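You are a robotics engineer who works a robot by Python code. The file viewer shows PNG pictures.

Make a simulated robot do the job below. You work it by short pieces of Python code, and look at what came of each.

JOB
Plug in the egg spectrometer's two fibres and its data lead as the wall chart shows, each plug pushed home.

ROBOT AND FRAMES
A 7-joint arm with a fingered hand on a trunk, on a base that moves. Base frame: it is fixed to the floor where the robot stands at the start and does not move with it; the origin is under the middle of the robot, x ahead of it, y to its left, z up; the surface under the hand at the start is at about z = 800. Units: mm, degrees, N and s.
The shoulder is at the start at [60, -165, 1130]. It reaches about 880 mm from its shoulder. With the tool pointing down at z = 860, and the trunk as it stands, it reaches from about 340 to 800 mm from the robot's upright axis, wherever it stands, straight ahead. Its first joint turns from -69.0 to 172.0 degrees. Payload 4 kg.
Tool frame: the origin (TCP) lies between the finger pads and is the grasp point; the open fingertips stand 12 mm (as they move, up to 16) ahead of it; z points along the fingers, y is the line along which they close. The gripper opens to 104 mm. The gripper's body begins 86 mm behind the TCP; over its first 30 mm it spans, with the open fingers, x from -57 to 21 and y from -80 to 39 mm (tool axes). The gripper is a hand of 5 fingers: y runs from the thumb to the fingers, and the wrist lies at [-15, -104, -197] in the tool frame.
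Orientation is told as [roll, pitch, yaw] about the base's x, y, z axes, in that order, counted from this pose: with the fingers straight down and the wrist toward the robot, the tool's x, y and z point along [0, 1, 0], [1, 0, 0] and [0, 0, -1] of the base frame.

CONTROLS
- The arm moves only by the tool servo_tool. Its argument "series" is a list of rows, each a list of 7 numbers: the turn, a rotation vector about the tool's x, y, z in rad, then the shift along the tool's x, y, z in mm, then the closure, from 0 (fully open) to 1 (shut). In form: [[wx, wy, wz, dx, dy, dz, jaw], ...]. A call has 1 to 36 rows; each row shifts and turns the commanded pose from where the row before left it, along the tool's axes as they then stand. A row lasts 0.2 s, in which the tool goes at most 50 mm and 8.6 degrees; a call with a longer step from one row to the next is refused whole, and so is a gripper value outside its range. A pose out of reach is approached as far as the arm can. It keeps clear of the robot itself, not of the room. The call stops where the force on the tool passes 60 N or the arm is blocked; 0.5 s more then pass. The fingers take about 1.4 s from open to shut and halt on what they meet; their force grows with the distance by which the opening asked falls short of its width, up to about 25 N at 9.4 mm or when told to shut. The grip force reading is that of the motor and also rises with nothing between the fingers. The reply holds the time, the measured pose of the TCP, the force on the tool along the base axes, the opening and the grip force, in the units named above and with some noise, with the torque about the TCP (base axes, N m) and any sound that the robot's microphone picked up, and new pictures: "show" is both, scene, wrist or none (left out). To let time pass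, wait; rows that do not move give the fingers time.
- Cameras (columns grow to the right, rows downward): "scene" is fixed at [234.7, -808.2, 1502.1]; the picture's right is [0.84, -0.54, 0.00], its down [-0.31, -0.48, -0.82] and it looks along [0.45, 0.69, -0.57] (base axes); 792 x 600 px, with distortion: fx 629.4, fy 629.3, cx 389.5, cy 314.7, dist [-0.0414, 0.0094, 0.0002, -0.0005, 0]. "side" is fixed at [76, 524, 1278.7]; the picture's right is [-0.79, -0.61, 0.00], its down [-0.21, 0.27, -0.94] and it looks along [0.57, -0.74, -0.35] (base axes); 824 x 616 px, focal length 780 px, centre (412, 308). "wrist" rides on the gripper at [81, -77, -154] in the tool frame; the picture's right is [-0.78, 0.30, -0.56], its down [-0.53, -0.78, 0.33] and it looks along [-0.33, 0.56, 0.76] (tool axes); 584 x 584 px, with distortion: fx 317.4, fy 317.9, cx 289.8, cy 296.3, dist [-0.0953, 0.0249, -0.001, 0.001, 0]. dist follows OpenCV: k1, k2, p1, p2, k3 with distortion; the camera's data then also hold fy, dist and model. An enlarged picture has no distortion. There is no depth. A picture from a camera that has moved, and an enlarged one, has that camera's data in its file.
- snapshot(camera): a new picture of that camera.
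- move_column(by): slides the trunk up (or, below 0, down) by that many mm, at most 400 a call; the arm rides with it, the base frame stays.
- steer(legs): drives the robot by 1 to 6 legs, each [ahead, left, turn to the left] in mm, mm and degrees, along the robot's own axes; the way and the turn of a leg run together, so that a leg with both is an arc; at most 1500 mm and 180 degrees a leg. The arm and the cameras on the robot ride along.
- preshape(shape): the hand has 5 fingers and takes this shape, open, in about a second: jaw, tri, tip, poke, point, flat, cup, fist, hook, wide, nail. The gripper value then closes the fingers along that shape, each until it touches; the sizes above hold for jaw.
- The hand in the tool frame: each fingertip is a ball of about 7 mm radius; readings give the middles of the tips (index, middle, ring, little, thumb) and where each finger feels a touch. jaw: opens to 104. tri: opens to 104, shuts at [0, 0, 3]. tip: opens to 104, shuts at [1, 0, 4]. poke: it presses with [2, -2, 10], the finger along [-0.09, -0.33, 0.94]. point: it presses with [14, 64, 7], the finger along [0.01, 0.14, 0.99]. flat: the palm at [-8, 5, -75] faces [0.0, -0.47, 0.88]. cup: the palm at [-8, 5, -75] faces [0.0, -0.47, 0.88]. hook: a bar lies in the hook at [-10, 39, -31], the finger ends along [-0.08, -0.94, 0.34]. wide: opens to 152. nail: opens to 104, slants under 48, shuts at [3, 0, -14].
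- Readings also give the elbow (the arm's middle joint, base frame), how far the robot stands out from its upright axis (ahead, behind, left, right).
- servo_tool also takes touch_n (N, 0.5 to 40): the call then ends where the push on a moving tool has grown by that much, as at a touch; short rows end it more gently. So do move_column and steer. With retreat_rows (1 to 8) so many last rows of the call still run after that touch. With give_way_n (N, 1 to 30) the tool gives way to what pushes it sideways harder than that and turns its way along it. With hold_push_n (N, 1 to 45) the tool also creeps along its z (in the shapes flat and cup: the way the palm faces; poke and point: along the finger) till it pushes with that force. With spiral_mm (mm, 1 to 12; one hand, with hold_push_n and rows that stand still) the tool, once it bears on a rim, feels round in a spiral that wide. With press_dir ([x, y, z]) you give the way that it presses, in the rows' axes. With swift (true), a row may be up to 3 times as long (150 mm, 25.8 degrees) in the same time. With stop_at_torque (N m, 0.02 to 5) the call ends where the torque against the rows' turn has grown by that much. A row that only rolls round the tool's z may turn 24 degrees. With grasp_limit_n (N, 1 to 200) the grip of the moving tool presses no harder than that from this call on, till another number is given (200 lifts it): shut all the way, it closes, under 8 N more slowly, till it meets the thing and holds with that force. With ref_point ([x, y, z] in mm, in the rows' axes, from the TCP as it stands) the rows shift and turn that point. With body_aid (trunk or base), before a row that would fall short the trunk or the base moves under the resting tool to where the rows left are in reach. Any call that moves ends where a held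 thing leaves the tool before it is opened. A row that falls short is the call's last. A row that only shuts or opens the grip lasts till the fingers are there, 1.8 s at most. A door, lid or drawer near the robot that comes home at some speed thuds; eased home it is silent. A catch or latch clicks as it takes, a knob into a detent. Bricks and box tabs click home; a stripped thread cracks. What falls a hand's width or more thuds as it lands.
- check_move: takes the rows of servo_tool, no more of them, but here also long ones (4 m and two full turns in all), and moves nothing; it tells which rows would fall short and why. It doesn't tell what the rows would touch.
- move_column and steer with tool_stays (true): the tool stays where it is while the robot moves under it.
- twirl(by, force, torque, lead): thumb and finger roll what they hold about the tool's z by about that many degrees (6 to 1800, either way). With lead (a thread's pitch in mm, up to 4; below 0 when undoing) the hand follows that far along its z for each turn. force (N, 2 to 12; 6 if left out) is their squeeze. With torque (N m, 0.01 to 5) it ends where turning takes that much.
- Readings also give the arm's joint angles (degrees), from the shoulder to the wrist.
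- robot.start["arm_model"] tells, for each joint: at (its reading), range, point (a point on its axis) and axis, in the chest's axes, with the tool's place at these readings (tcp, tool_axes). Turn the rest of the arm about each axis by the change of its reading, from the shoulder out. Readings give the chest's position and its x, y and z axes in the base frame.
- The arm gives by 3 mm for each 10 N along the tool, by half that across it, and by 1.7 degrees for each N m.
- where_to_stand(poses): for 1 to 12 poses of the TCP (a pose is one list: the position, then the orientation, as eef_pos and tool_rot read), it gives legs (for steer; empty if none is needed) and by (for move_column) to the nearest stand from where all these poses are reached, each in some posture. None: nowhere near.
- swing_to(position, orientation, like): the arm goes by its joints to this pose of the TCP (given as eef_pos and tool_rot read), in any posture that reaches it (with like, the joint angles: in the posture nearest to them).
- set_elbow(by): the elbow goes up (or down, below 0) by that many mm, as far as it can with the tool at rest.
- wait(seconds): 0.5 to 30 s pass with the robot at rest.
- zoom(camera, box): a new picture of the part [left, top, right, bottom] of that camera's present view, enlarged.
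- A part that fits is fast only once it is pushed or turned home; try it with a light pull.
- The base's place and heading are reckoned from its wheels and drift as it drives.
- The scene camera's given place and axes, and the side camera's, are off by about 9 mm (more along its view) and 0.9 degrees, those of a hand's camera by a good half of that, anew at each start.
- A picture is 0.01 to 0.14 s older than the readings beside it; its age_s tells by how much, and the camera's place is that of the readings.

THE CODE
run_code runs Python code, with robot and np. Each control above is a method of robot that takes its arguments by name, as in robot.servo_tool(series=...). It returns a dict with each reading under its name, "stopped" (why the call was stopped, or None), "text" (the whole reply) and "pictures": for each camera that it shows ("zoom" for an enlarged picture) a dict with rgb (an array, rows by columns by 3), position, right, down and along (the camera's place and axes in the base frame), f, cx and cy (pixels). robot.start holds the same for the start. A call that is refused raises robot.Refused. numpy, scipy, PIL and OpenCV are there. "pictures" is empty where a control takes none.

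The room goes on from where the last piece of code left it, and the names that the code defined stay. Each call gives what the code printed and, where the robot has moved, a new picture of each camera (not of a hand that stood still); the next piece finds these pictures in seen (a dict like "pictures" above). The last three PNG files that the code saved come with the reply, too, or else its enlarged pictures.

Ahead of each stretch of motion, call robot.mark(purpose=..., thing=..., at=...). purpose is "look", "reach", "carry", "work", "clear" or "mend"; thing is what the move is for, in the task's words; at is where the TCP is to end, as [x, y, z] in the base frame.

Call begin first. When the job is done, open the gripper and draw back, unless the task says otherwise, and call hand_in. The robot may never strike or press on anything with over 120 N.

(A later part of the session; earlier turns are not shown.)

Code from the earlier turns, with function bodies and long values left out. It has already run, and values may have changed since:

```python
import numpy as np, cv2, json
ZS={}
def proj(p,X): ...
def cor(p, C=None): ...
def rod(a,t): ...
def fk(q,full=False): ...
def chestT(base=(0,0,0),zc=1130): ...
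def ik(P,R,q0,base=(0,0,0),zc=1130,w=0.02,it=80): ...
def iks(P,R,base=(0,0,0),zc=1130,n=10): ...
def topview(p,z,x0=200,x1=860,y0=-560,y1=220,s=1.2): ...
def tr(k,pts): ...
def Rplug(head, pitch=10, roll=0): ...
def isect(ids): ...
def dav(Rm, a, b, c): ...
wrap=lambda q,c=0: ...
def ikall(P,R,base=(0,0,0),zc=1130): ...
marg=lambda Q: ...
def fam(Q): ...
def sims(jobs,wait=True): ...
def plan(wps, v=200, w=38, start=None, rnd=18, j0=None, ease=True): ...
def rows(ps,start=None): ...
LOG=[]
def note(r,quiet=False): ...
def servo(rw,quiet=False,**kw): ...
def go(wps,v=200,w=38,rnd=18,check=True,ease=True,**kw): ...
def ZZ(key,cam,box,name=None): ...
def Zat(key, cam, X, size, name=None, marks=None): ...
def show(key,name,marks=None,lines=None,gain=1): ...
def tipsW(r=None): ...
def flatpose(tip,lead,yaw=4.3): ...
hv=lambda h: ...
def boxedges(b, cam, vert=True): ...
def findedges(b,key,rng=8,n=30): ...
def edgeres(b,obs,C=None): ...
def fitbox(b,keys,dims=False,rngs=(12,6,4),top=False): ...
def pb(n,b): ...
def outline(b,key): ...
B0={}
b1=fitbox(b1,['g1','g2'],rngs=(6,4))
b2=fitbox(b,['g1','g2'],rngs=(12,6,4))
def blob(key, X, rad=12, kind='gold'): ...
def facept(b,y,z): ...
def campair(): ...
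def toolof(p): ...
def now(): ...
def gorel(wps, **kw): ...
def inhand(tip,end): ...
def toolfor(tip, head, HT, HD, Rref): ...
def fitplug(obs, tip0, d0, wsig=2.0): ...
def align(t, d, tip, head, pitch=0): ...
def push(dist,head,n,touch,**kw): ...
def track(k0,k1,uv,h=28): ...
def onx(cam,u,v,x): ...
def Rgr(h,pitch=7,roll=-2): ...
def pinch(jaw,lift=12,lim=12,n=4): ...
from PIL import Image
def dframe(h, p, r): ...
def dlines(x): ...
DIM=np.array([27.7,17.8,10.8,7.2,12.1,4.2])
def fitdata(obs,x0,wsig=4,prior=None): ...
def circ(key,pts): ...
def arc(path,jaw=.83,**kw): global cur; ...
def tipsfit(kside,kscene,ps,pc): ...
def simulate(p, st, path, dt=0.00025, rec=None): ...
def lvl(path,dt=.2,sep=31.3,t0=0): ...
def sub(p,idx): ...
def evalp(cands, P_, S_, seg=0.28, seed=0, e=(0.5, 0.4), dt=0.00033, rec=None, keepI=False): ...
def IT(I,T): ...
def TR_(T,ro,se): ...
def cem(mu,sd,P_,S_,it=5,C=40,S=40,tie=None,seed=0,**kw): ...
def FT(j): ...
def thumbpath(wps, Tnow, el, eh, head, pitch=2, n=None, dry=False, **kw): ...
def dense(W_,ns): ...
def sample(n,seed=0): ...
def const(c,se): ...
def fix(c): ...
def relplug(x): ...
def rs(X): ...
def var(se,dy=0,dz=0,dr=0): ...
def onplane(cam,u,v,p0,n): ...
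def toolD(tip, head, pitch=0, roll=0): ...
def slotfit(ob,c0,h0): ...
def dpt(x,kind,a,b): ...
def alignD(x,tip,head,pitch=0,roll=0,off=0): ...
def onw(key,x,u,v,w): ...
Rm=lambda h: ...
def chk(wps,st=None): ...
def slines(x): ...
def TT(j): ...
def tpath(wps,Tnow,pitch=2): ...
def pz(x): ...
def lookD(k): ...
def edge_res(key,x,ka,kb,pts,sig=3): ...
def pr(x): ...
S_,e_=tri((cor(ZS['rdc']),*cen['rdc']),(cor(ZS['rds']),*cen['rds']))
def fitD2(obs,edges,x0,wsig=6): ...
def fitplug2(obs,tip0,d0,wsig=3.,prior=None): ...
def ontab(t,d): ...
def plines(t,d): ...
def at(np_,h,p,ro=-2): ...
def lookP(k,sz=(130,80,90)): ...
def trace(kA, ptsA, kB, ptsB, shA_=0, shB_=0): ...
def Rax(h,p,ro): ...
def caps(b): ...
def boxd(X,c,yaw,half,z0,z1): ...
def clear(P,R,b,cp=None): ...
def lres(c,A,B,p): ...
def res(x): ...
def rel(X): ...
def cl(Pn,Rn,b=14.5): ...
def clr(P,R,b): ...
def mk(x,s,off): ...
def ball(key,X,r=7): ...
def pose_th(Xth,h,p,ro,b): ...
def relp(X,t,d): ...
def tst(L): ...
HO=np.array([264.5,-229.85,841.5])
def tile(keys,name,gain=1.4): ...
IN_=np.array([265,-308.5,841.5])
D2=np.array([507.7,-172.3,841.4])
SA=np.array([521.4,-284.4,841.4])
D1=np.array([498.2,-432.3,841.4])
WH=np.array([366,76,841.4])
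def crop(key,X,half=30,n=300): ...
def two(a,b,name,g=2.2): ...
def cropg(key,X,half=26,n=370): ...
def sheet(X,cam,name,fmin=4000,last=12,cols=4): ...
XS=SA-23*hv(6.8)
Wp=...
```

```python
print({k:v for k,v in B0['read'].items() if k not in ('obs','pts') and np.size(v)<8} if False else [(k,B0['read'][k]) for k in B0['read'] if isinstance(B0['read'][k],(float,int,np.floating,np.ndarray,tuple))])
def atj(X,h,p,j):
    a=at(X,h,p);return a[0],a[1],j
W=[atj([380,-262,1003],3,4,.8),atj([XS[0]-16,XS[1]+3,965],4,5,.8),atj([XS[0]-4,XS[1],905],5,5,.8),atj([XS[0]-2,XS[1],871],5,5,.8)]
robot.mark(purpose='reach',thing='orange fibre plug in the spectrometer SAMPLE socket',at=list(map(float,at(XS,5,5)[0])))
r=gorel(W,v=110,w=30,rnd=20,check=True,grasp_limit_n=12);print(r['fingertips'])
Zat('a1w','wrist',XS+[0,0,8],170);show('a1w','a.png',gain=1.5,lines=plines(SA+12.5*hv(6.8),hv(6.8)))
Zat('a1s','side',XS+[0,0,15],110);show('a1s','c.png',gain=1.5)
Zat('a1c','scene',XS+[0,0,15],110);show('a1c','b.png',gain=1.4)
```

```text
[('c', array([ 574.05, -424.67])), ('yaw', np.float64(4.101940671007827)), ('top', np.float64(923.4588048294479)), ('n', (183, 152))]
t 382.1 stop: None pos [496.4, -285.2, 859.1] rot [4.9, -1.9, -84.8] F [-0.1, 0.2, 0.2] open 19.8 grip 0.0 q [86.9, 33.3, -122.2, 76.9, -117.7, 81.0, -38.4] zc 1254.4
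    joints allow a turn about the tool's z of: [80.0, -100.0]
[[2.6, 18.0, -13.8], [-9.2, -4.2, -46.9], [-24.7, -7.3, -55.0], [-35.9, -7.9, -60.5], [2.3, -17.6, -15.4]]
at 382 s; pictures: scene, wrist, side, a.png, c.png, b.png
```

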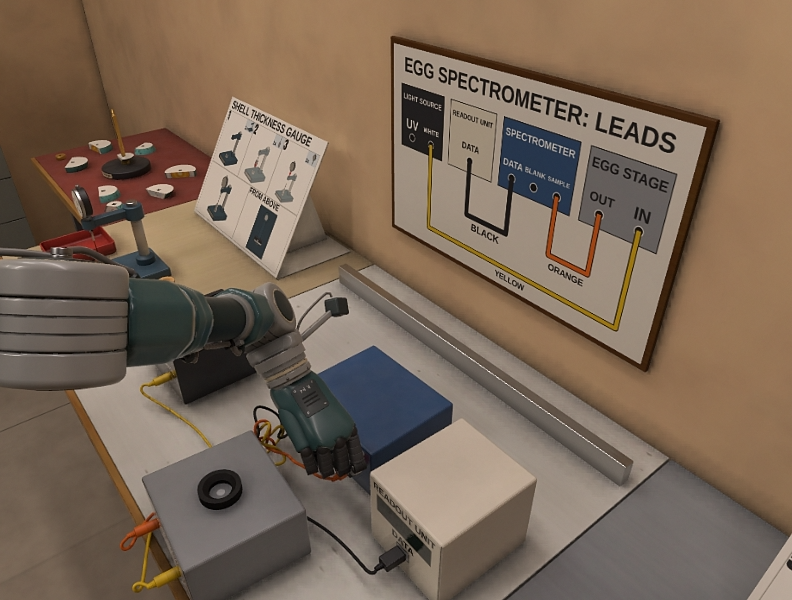

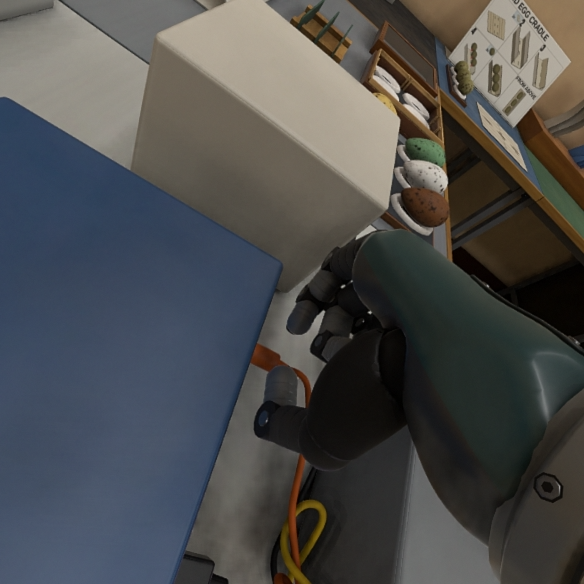

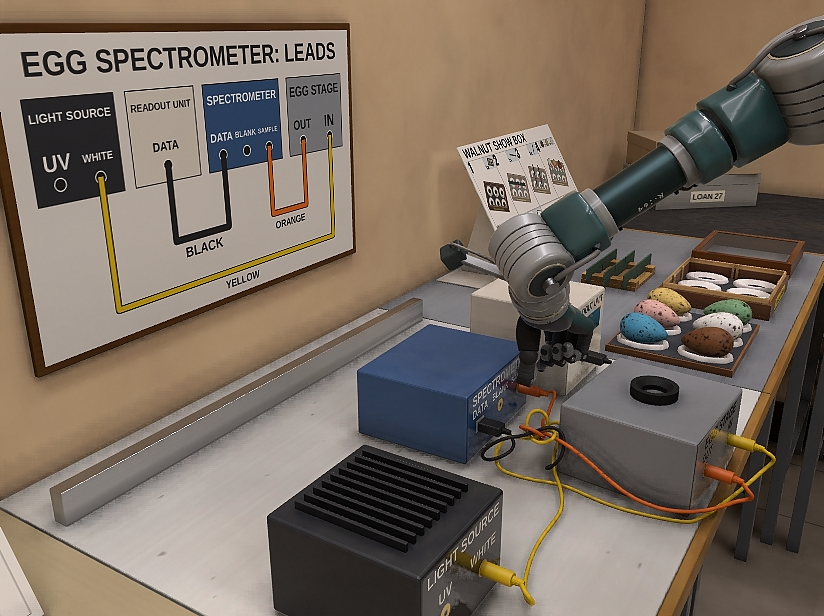

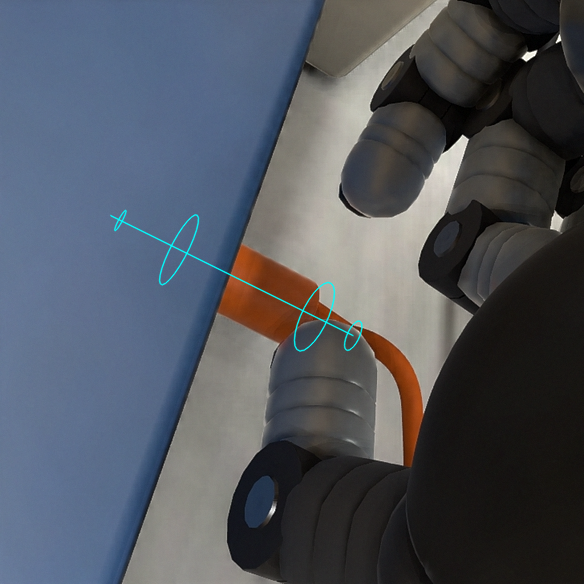

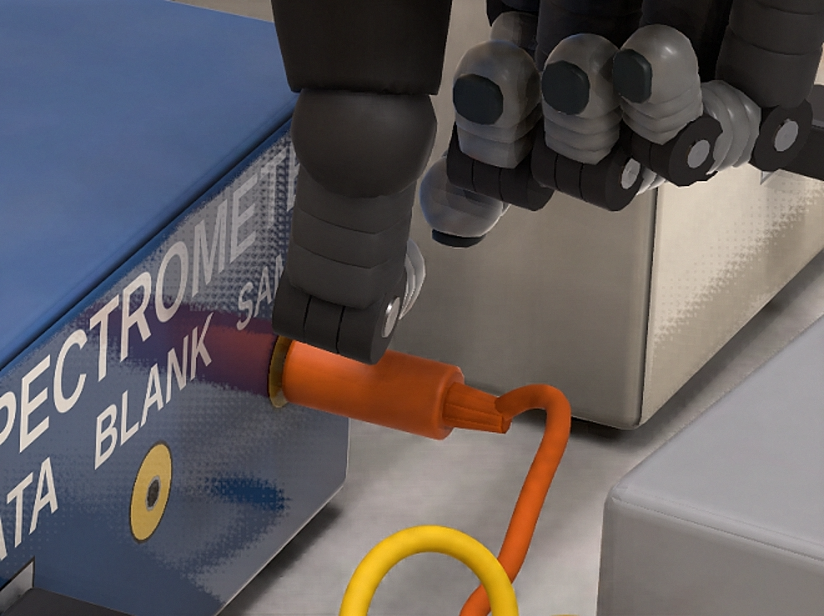

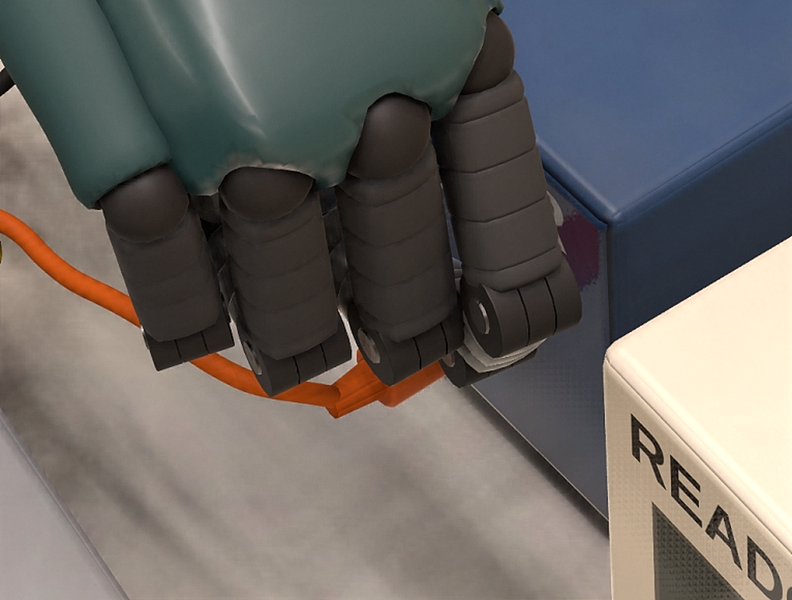

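```python
P,R=now();ix=P+R@r['fingertips'][0];c=cor(ZS['a1s']);q=onplane(c,461,197,ix,np.array([0,1.,0]));print(ix,q,q-ix)
shz=float(np.clip((ix-q)[2],-2.5,2.5));print(shz)
Pg,Rg,_=at(XS+[0,0,shz],5.5,5);print(Pg,P)
r=gorel([(Pg,Rg,.8)],v=25,w=10,rnd=2,touch_n=3)
P,R=now();print(R.T@(XS+[0,0,shz]-P))
Zat('a2w','wrist',XS,130);show('a2w','a.png',gain=1.5,lines=plines(SA+12.5*hv(6.8)+[0,0,shz],hv(6.8)))
Zat('a2s','side',XS+[0,0,5],80);show('a2s','c.png',gain=1.5)
```

```text
[ 500.13 -303.13  872.57] [ 499.87 -303.13  871.55] [-0.27 -0.   -1.02]
1.0192988686485478
[ 496.94 -288.49  827.95] [ 497.19 -285.8   858.01]
t 384.0 stop: None pos [497.5, -288.2, 827.4] rot [5.2, -2.1, -84.4] F [0.3, 1.2, 0.3] open 19.8 grip 0.1 q [83.3, 31.8, -122.8, 73.1, -119.5, 77.8, -37.9] zc 1254.4
    joints allow a turn about the tool's z of: [70.0, -120.0]
[  1.29  -0.55 -14.55]
at 384 s; pictures: scene, wrist, side, a.png, c.png
```

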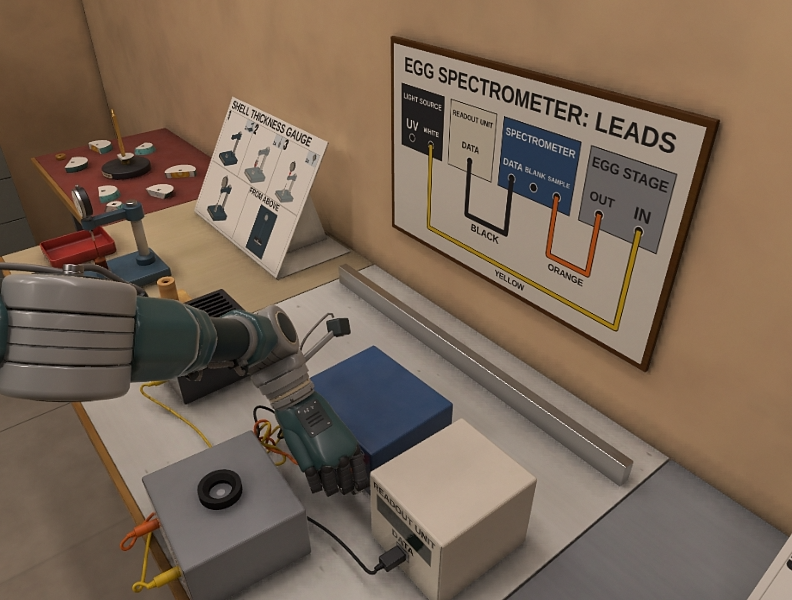

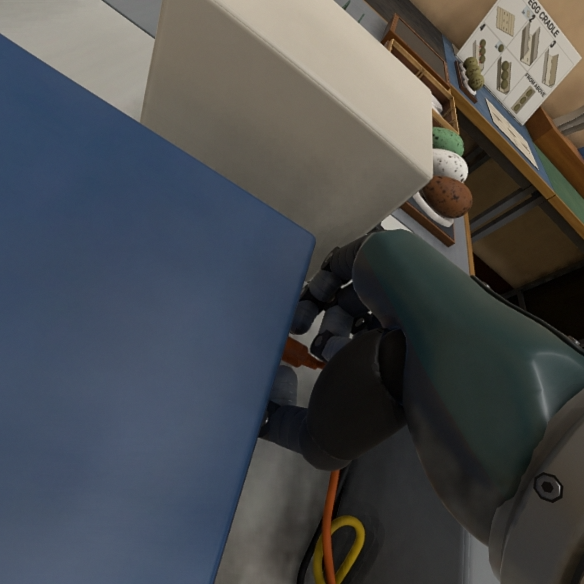

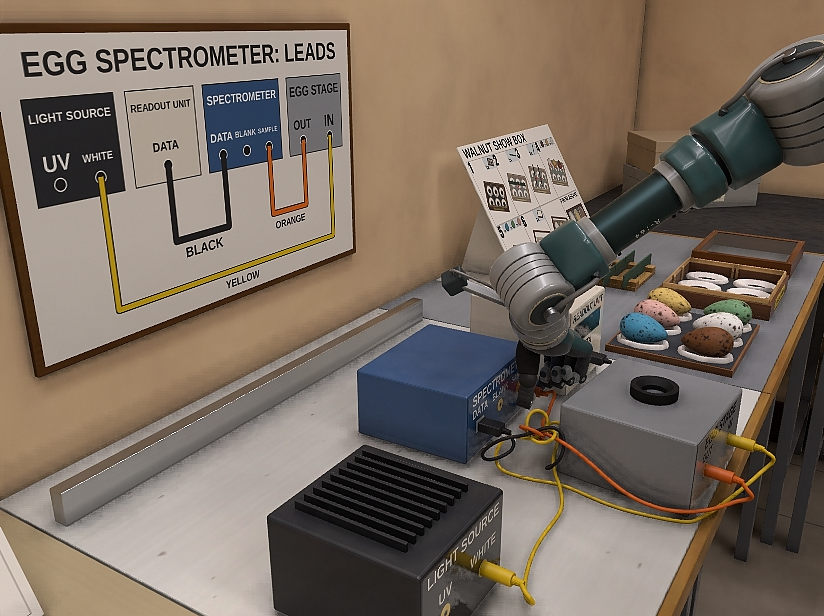

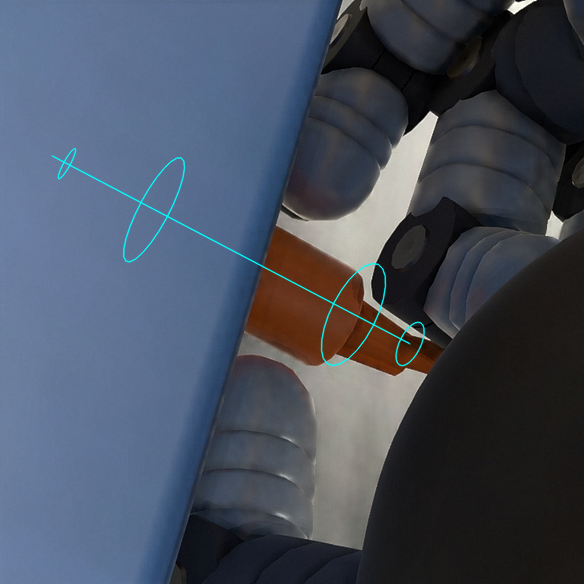

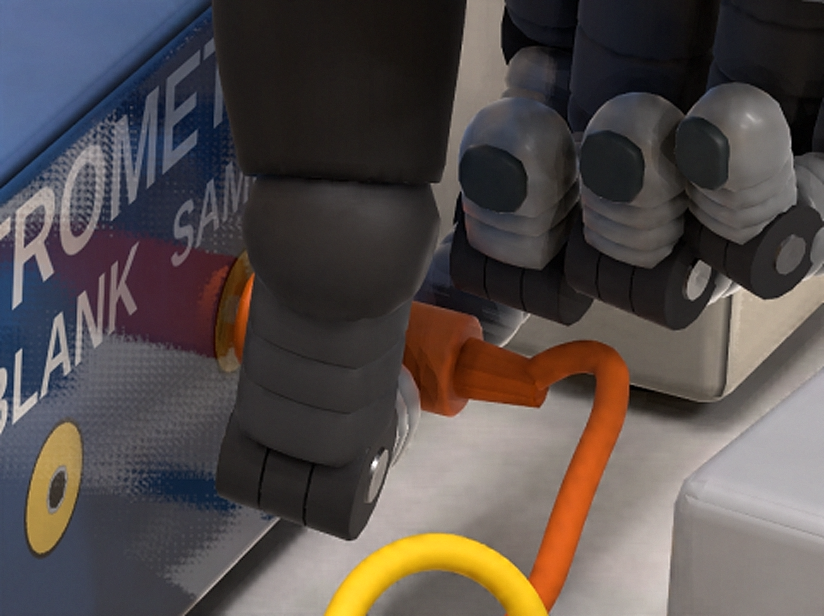

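```python
robot.mark(purpose='work',thing='orange fibre plug, press home in the spectrometer SAMPLE socket',at=list(map(float,Pg+3*hv(6.8))))
r=servo([[0,0,0,0,0,0,1.]]*2,grasp_limit_n=5);print(r['fingertips'][0],r['fingertips'][4])
assert r['fingertips'][0][1]-r['fingertips'][4][1]>19 and np.linalg.norm(r['ft_force'])<6
r=push(10.5,6.8,7,11.5,grasp_limit_n=15,jaw=1.)
Zat('a3s','side',XS+[0,0,5],80);show('a3s','c.png',gain=1.5)
Image.fromarray(np.hstack([cropg(k,SA-14*hv(6.8)) for k in ('p8s','z1','a3s')])).save('b.png')
```

```text
t 385.5 stop: None pos [497.3, -287.9, 828.6] rot [5.3, -2.1, -84.4] F [0.8, -0.4, 0.4] open 8.5 grip 4.7 q [83.3, 31.8, -122.8, 73.2, -119.5, 77.8, -37.7] zc 1254.4
    mean force: [0.14, -0.25, 0.14] | touch: [[2.7, 4.4, -14.3], -, -, -, [3.0, -6.4, -15.0]] | joints allow a turn about the tool's z of: [70.0, -120.0]
[3.5, 10.6, -14.1] [3.1, -14.7, -15.0]
t 387.7 stop: stopped in row 7: the force on the tool changed by as much as was asked; the commanded pose now lies on the row's line, as far along as the tool got pos [500.7, -288.3, 826.1] rot [5.1, -2.4, -84.9] F [-5.5, -1.9, 1.2] open 6.3 grip 15.2 q [82.9, 31.1, -122.5, 71.5, -119.1, 77.8, -38.5] zc 1254.3
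    touch: [[3.9, 5.5, -14.5], -, -, -, [0.9, -7.4, -15.9]] | joints allow a turn about the tool's z of: [70.0, -120.0] | stopped in row 7: the force on the tool changed by as much as was asked; the commanded pose now lies on the row's line, as far along as the tool got
   moved 5.10622261460612 [4.4, 8.2, -12.6] [0.2, -11.9, -15.8]
at 388 s; pictures: scene, wrist, side, c.png, b.png
```

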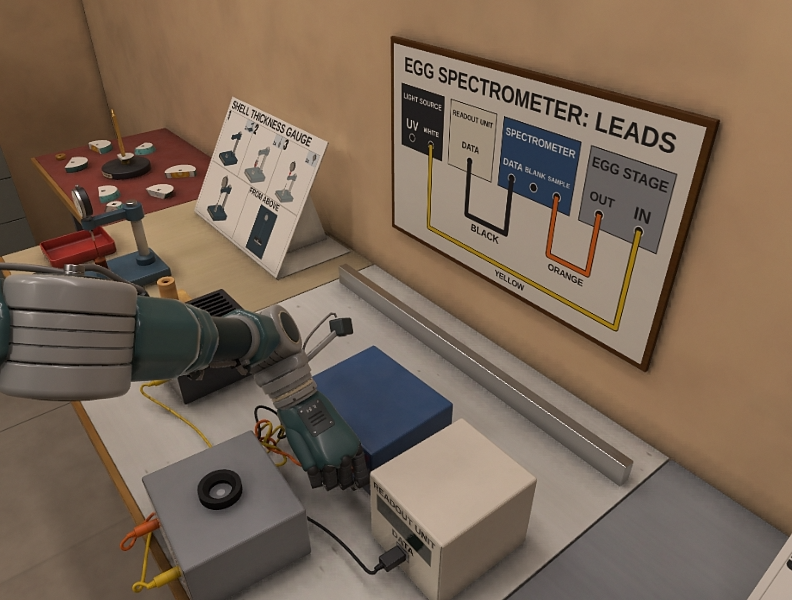

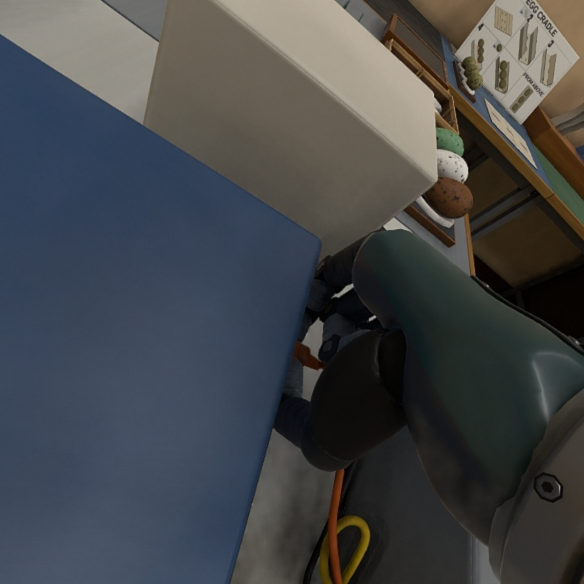

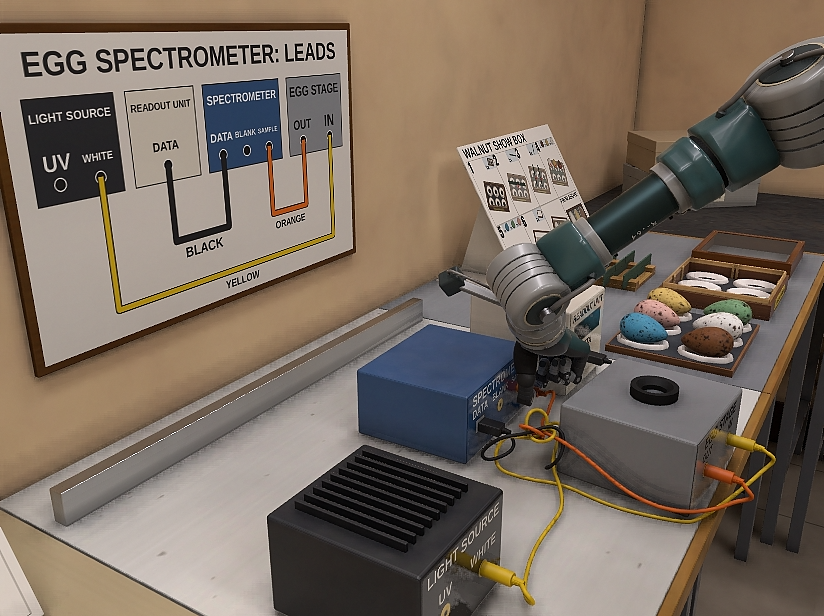

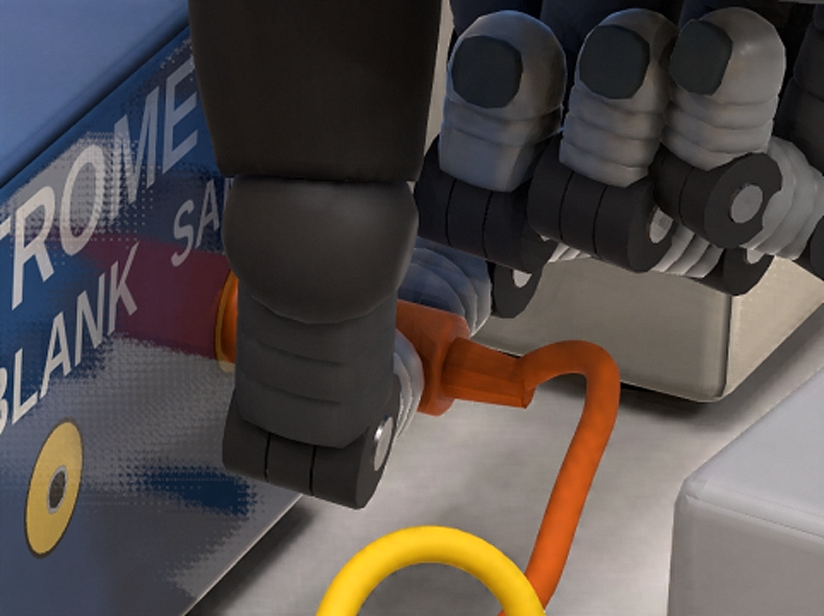

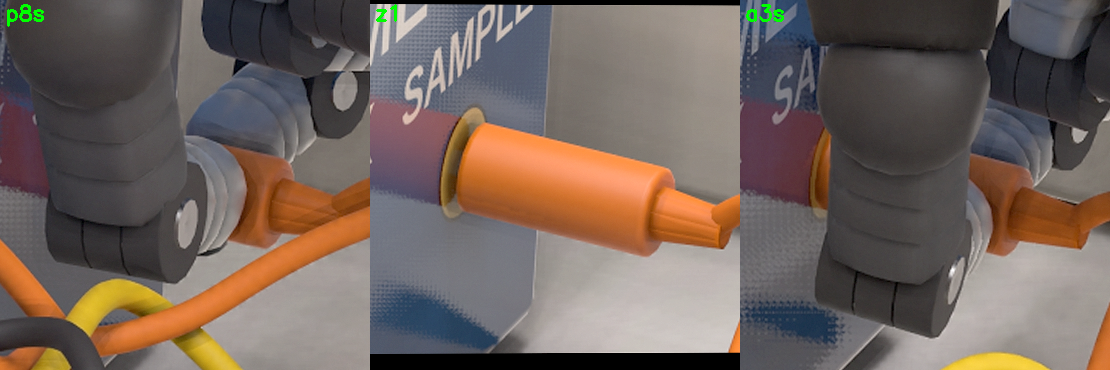

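```python
P,R=now();s=R.T@hv(6.8)
robot.mark(purpose='clear',thing='orange fibre plug in the spectrometer SAMPLE socket',at=[400.,-240.,1030.])
r=servo([[0,0,0,*map(float,-1.*s),.78]]*2+[[0,0,0,0,0,0,.78]],grasp_limit_n=5);print(r['fingertips'][0],r['fingertips'][4],r.get('touch'))
assert r['fingertips'][0][1]>16 and r['fingertips'][4][1]<-16
P,R=now()
r=gorel([(P+[-4,0,25],R,.78),(P+[-14,4,95],R,.78),(np.array([455,-268,985.]),R,.5),(np.array([400,-240,1030.]),Rgr(3,3,0),0.)],v=120,w=30,rnd=15,check=True)
for i,X in enumerate((D2,SA,D1,WH,HO,IN_)):
    Zat('y%d'%i,'side',X-10*hv(5),(75,60,70,110,70,70)[i])
tile(['y0','y1','y2','y3','y4','y5'],'c.png')
Zat('fin','side',[400,-200,850],440);show('fin','a.png',gain=1.3,lines=outline(b1,'fin')+outline(b2,'fin')+outline(B0['read'],'fin'))
Zat('fin2','scene',[420,-200,850],470);show('fin2','b.png',gain=1.2,lines=outline(b1,'fin2')+outline(b2,'fin2')+outline(B0['read'],'fin2')+outline(B0['light'],'fin2') if 'light' in B0 else None)
print({k:(v['c'],v['yaw']) for k,v in B0.items()},b1['c'],b1['yaw'],b2['c'],b2['yaw'])
```

```text
t 388.9 stop: None pos [500.8, -287.1, 826.3] rot [5.1, -2.3, -84.8] F [0.0, 0.8, -0.8] open 24.3 grip 0.0 q [83.1, 31.2, -122.5, 72.0, -119.2, 77.9, -38.2] zc 1253.9
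    joints allow a turn about the tool's z of: [70.0, -120.0]
[2.2, 20.1, -14.6] [1.6, -20.4, -14.8] None
t 391.8 stop: None pos [400.3, -241.3, 1029.4] rot [3.2, 0.1, -86.6] F [-0.7, -0.4, 0.1] open 91.5 grip 0.1 q [106.5, 44.3, -116.0, 108.8, -105.2, 103.0, -31.0] zc 1254.9
    joints allow a turn about the tool's z of: [230.0, -120.0]
{'stage': (array([ 373.12, -268.5 ]), np.float64(2.9219174696394474)), 'spec': (array([ 550. , -223.8]), np.float64(4.649532465071304)), 'read': (array([ 574.05, -424.67]), np.float64(4.101940671007827)), 'light': (array([438.89,  83.12]), np.float64(5.121750474022851))} [ 590.25 -218.81] 6.668641973064036 [ 341.22 -268.83] 0.12834610049609826
at 392 s; pictures: scene, wrist, side, c.png, a.png, b.png
```

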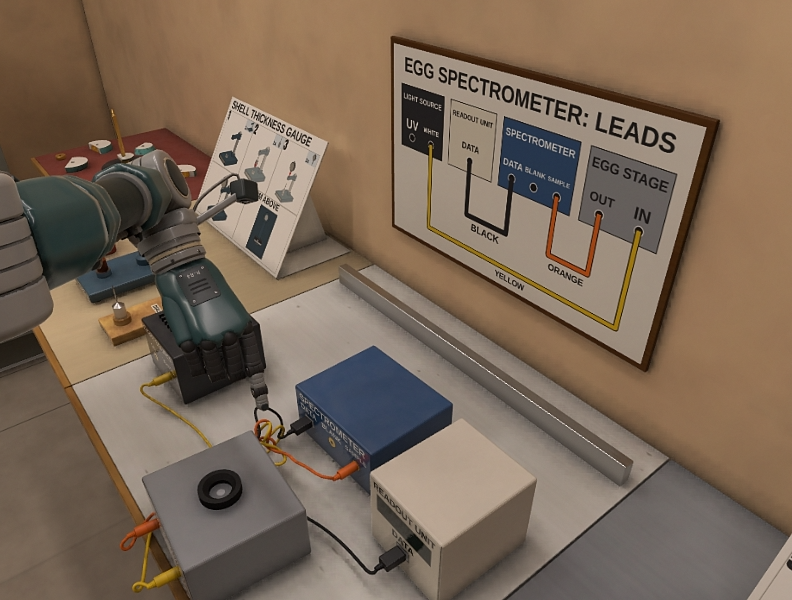

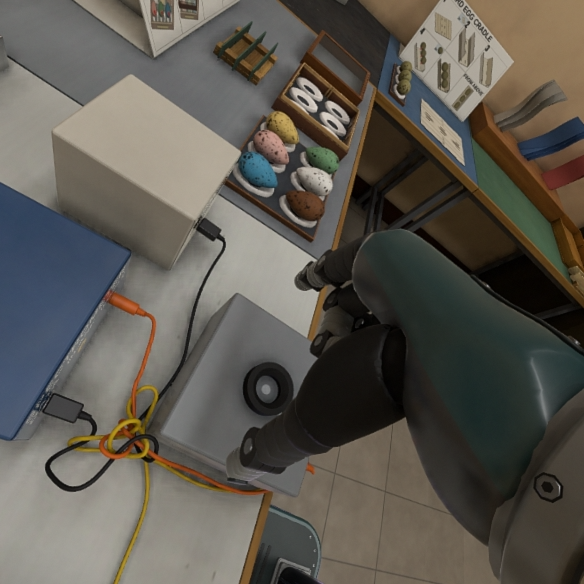

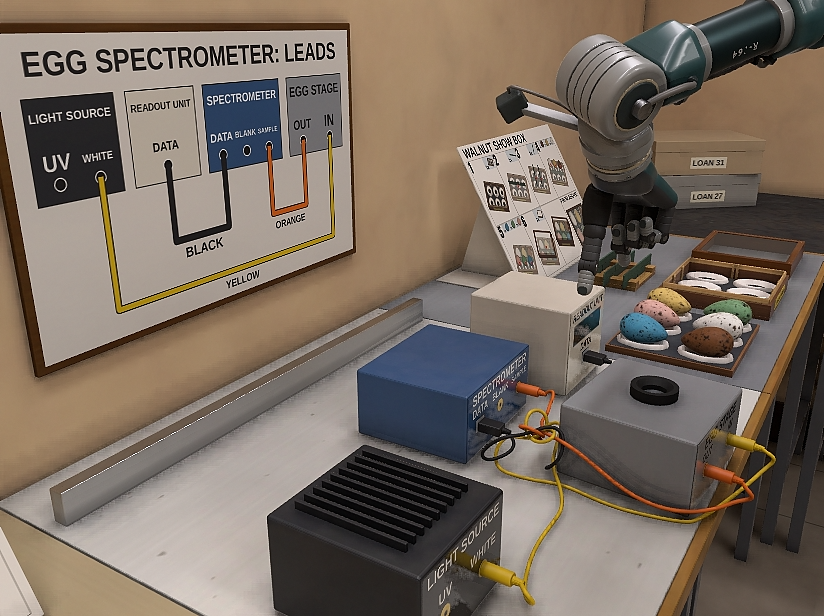

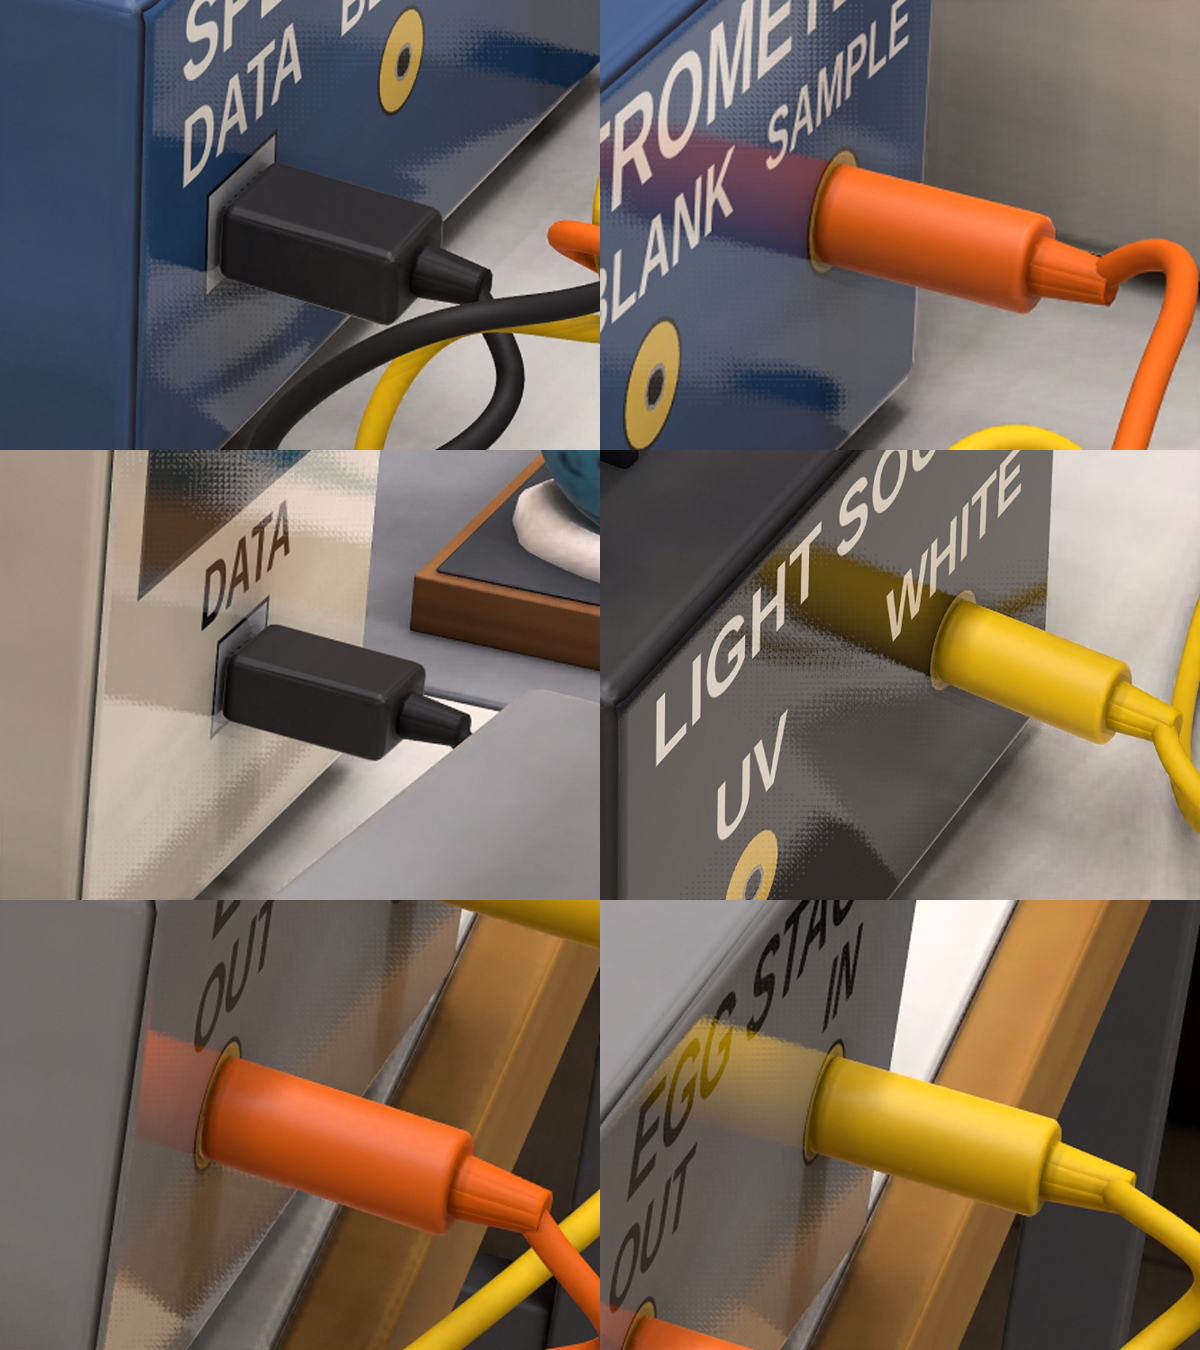

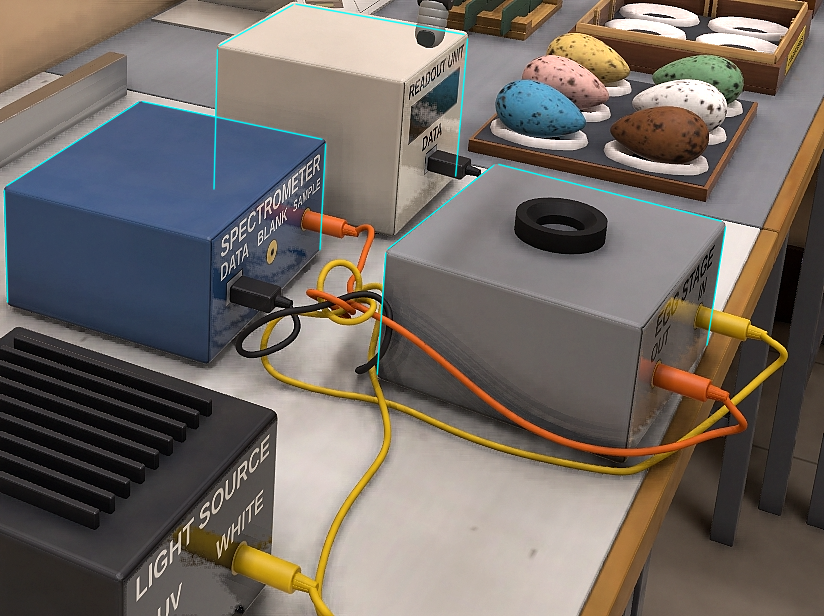

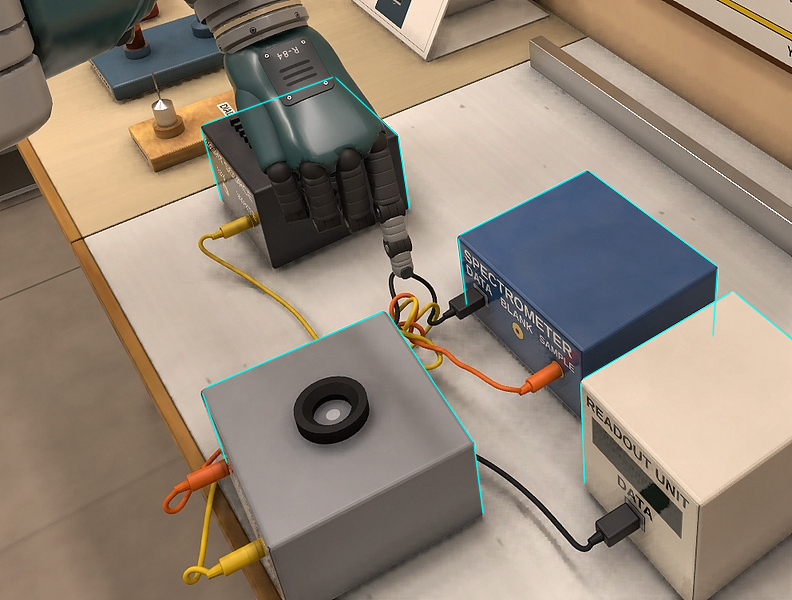

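Request:
hand_in()

```text
Handed in.
```

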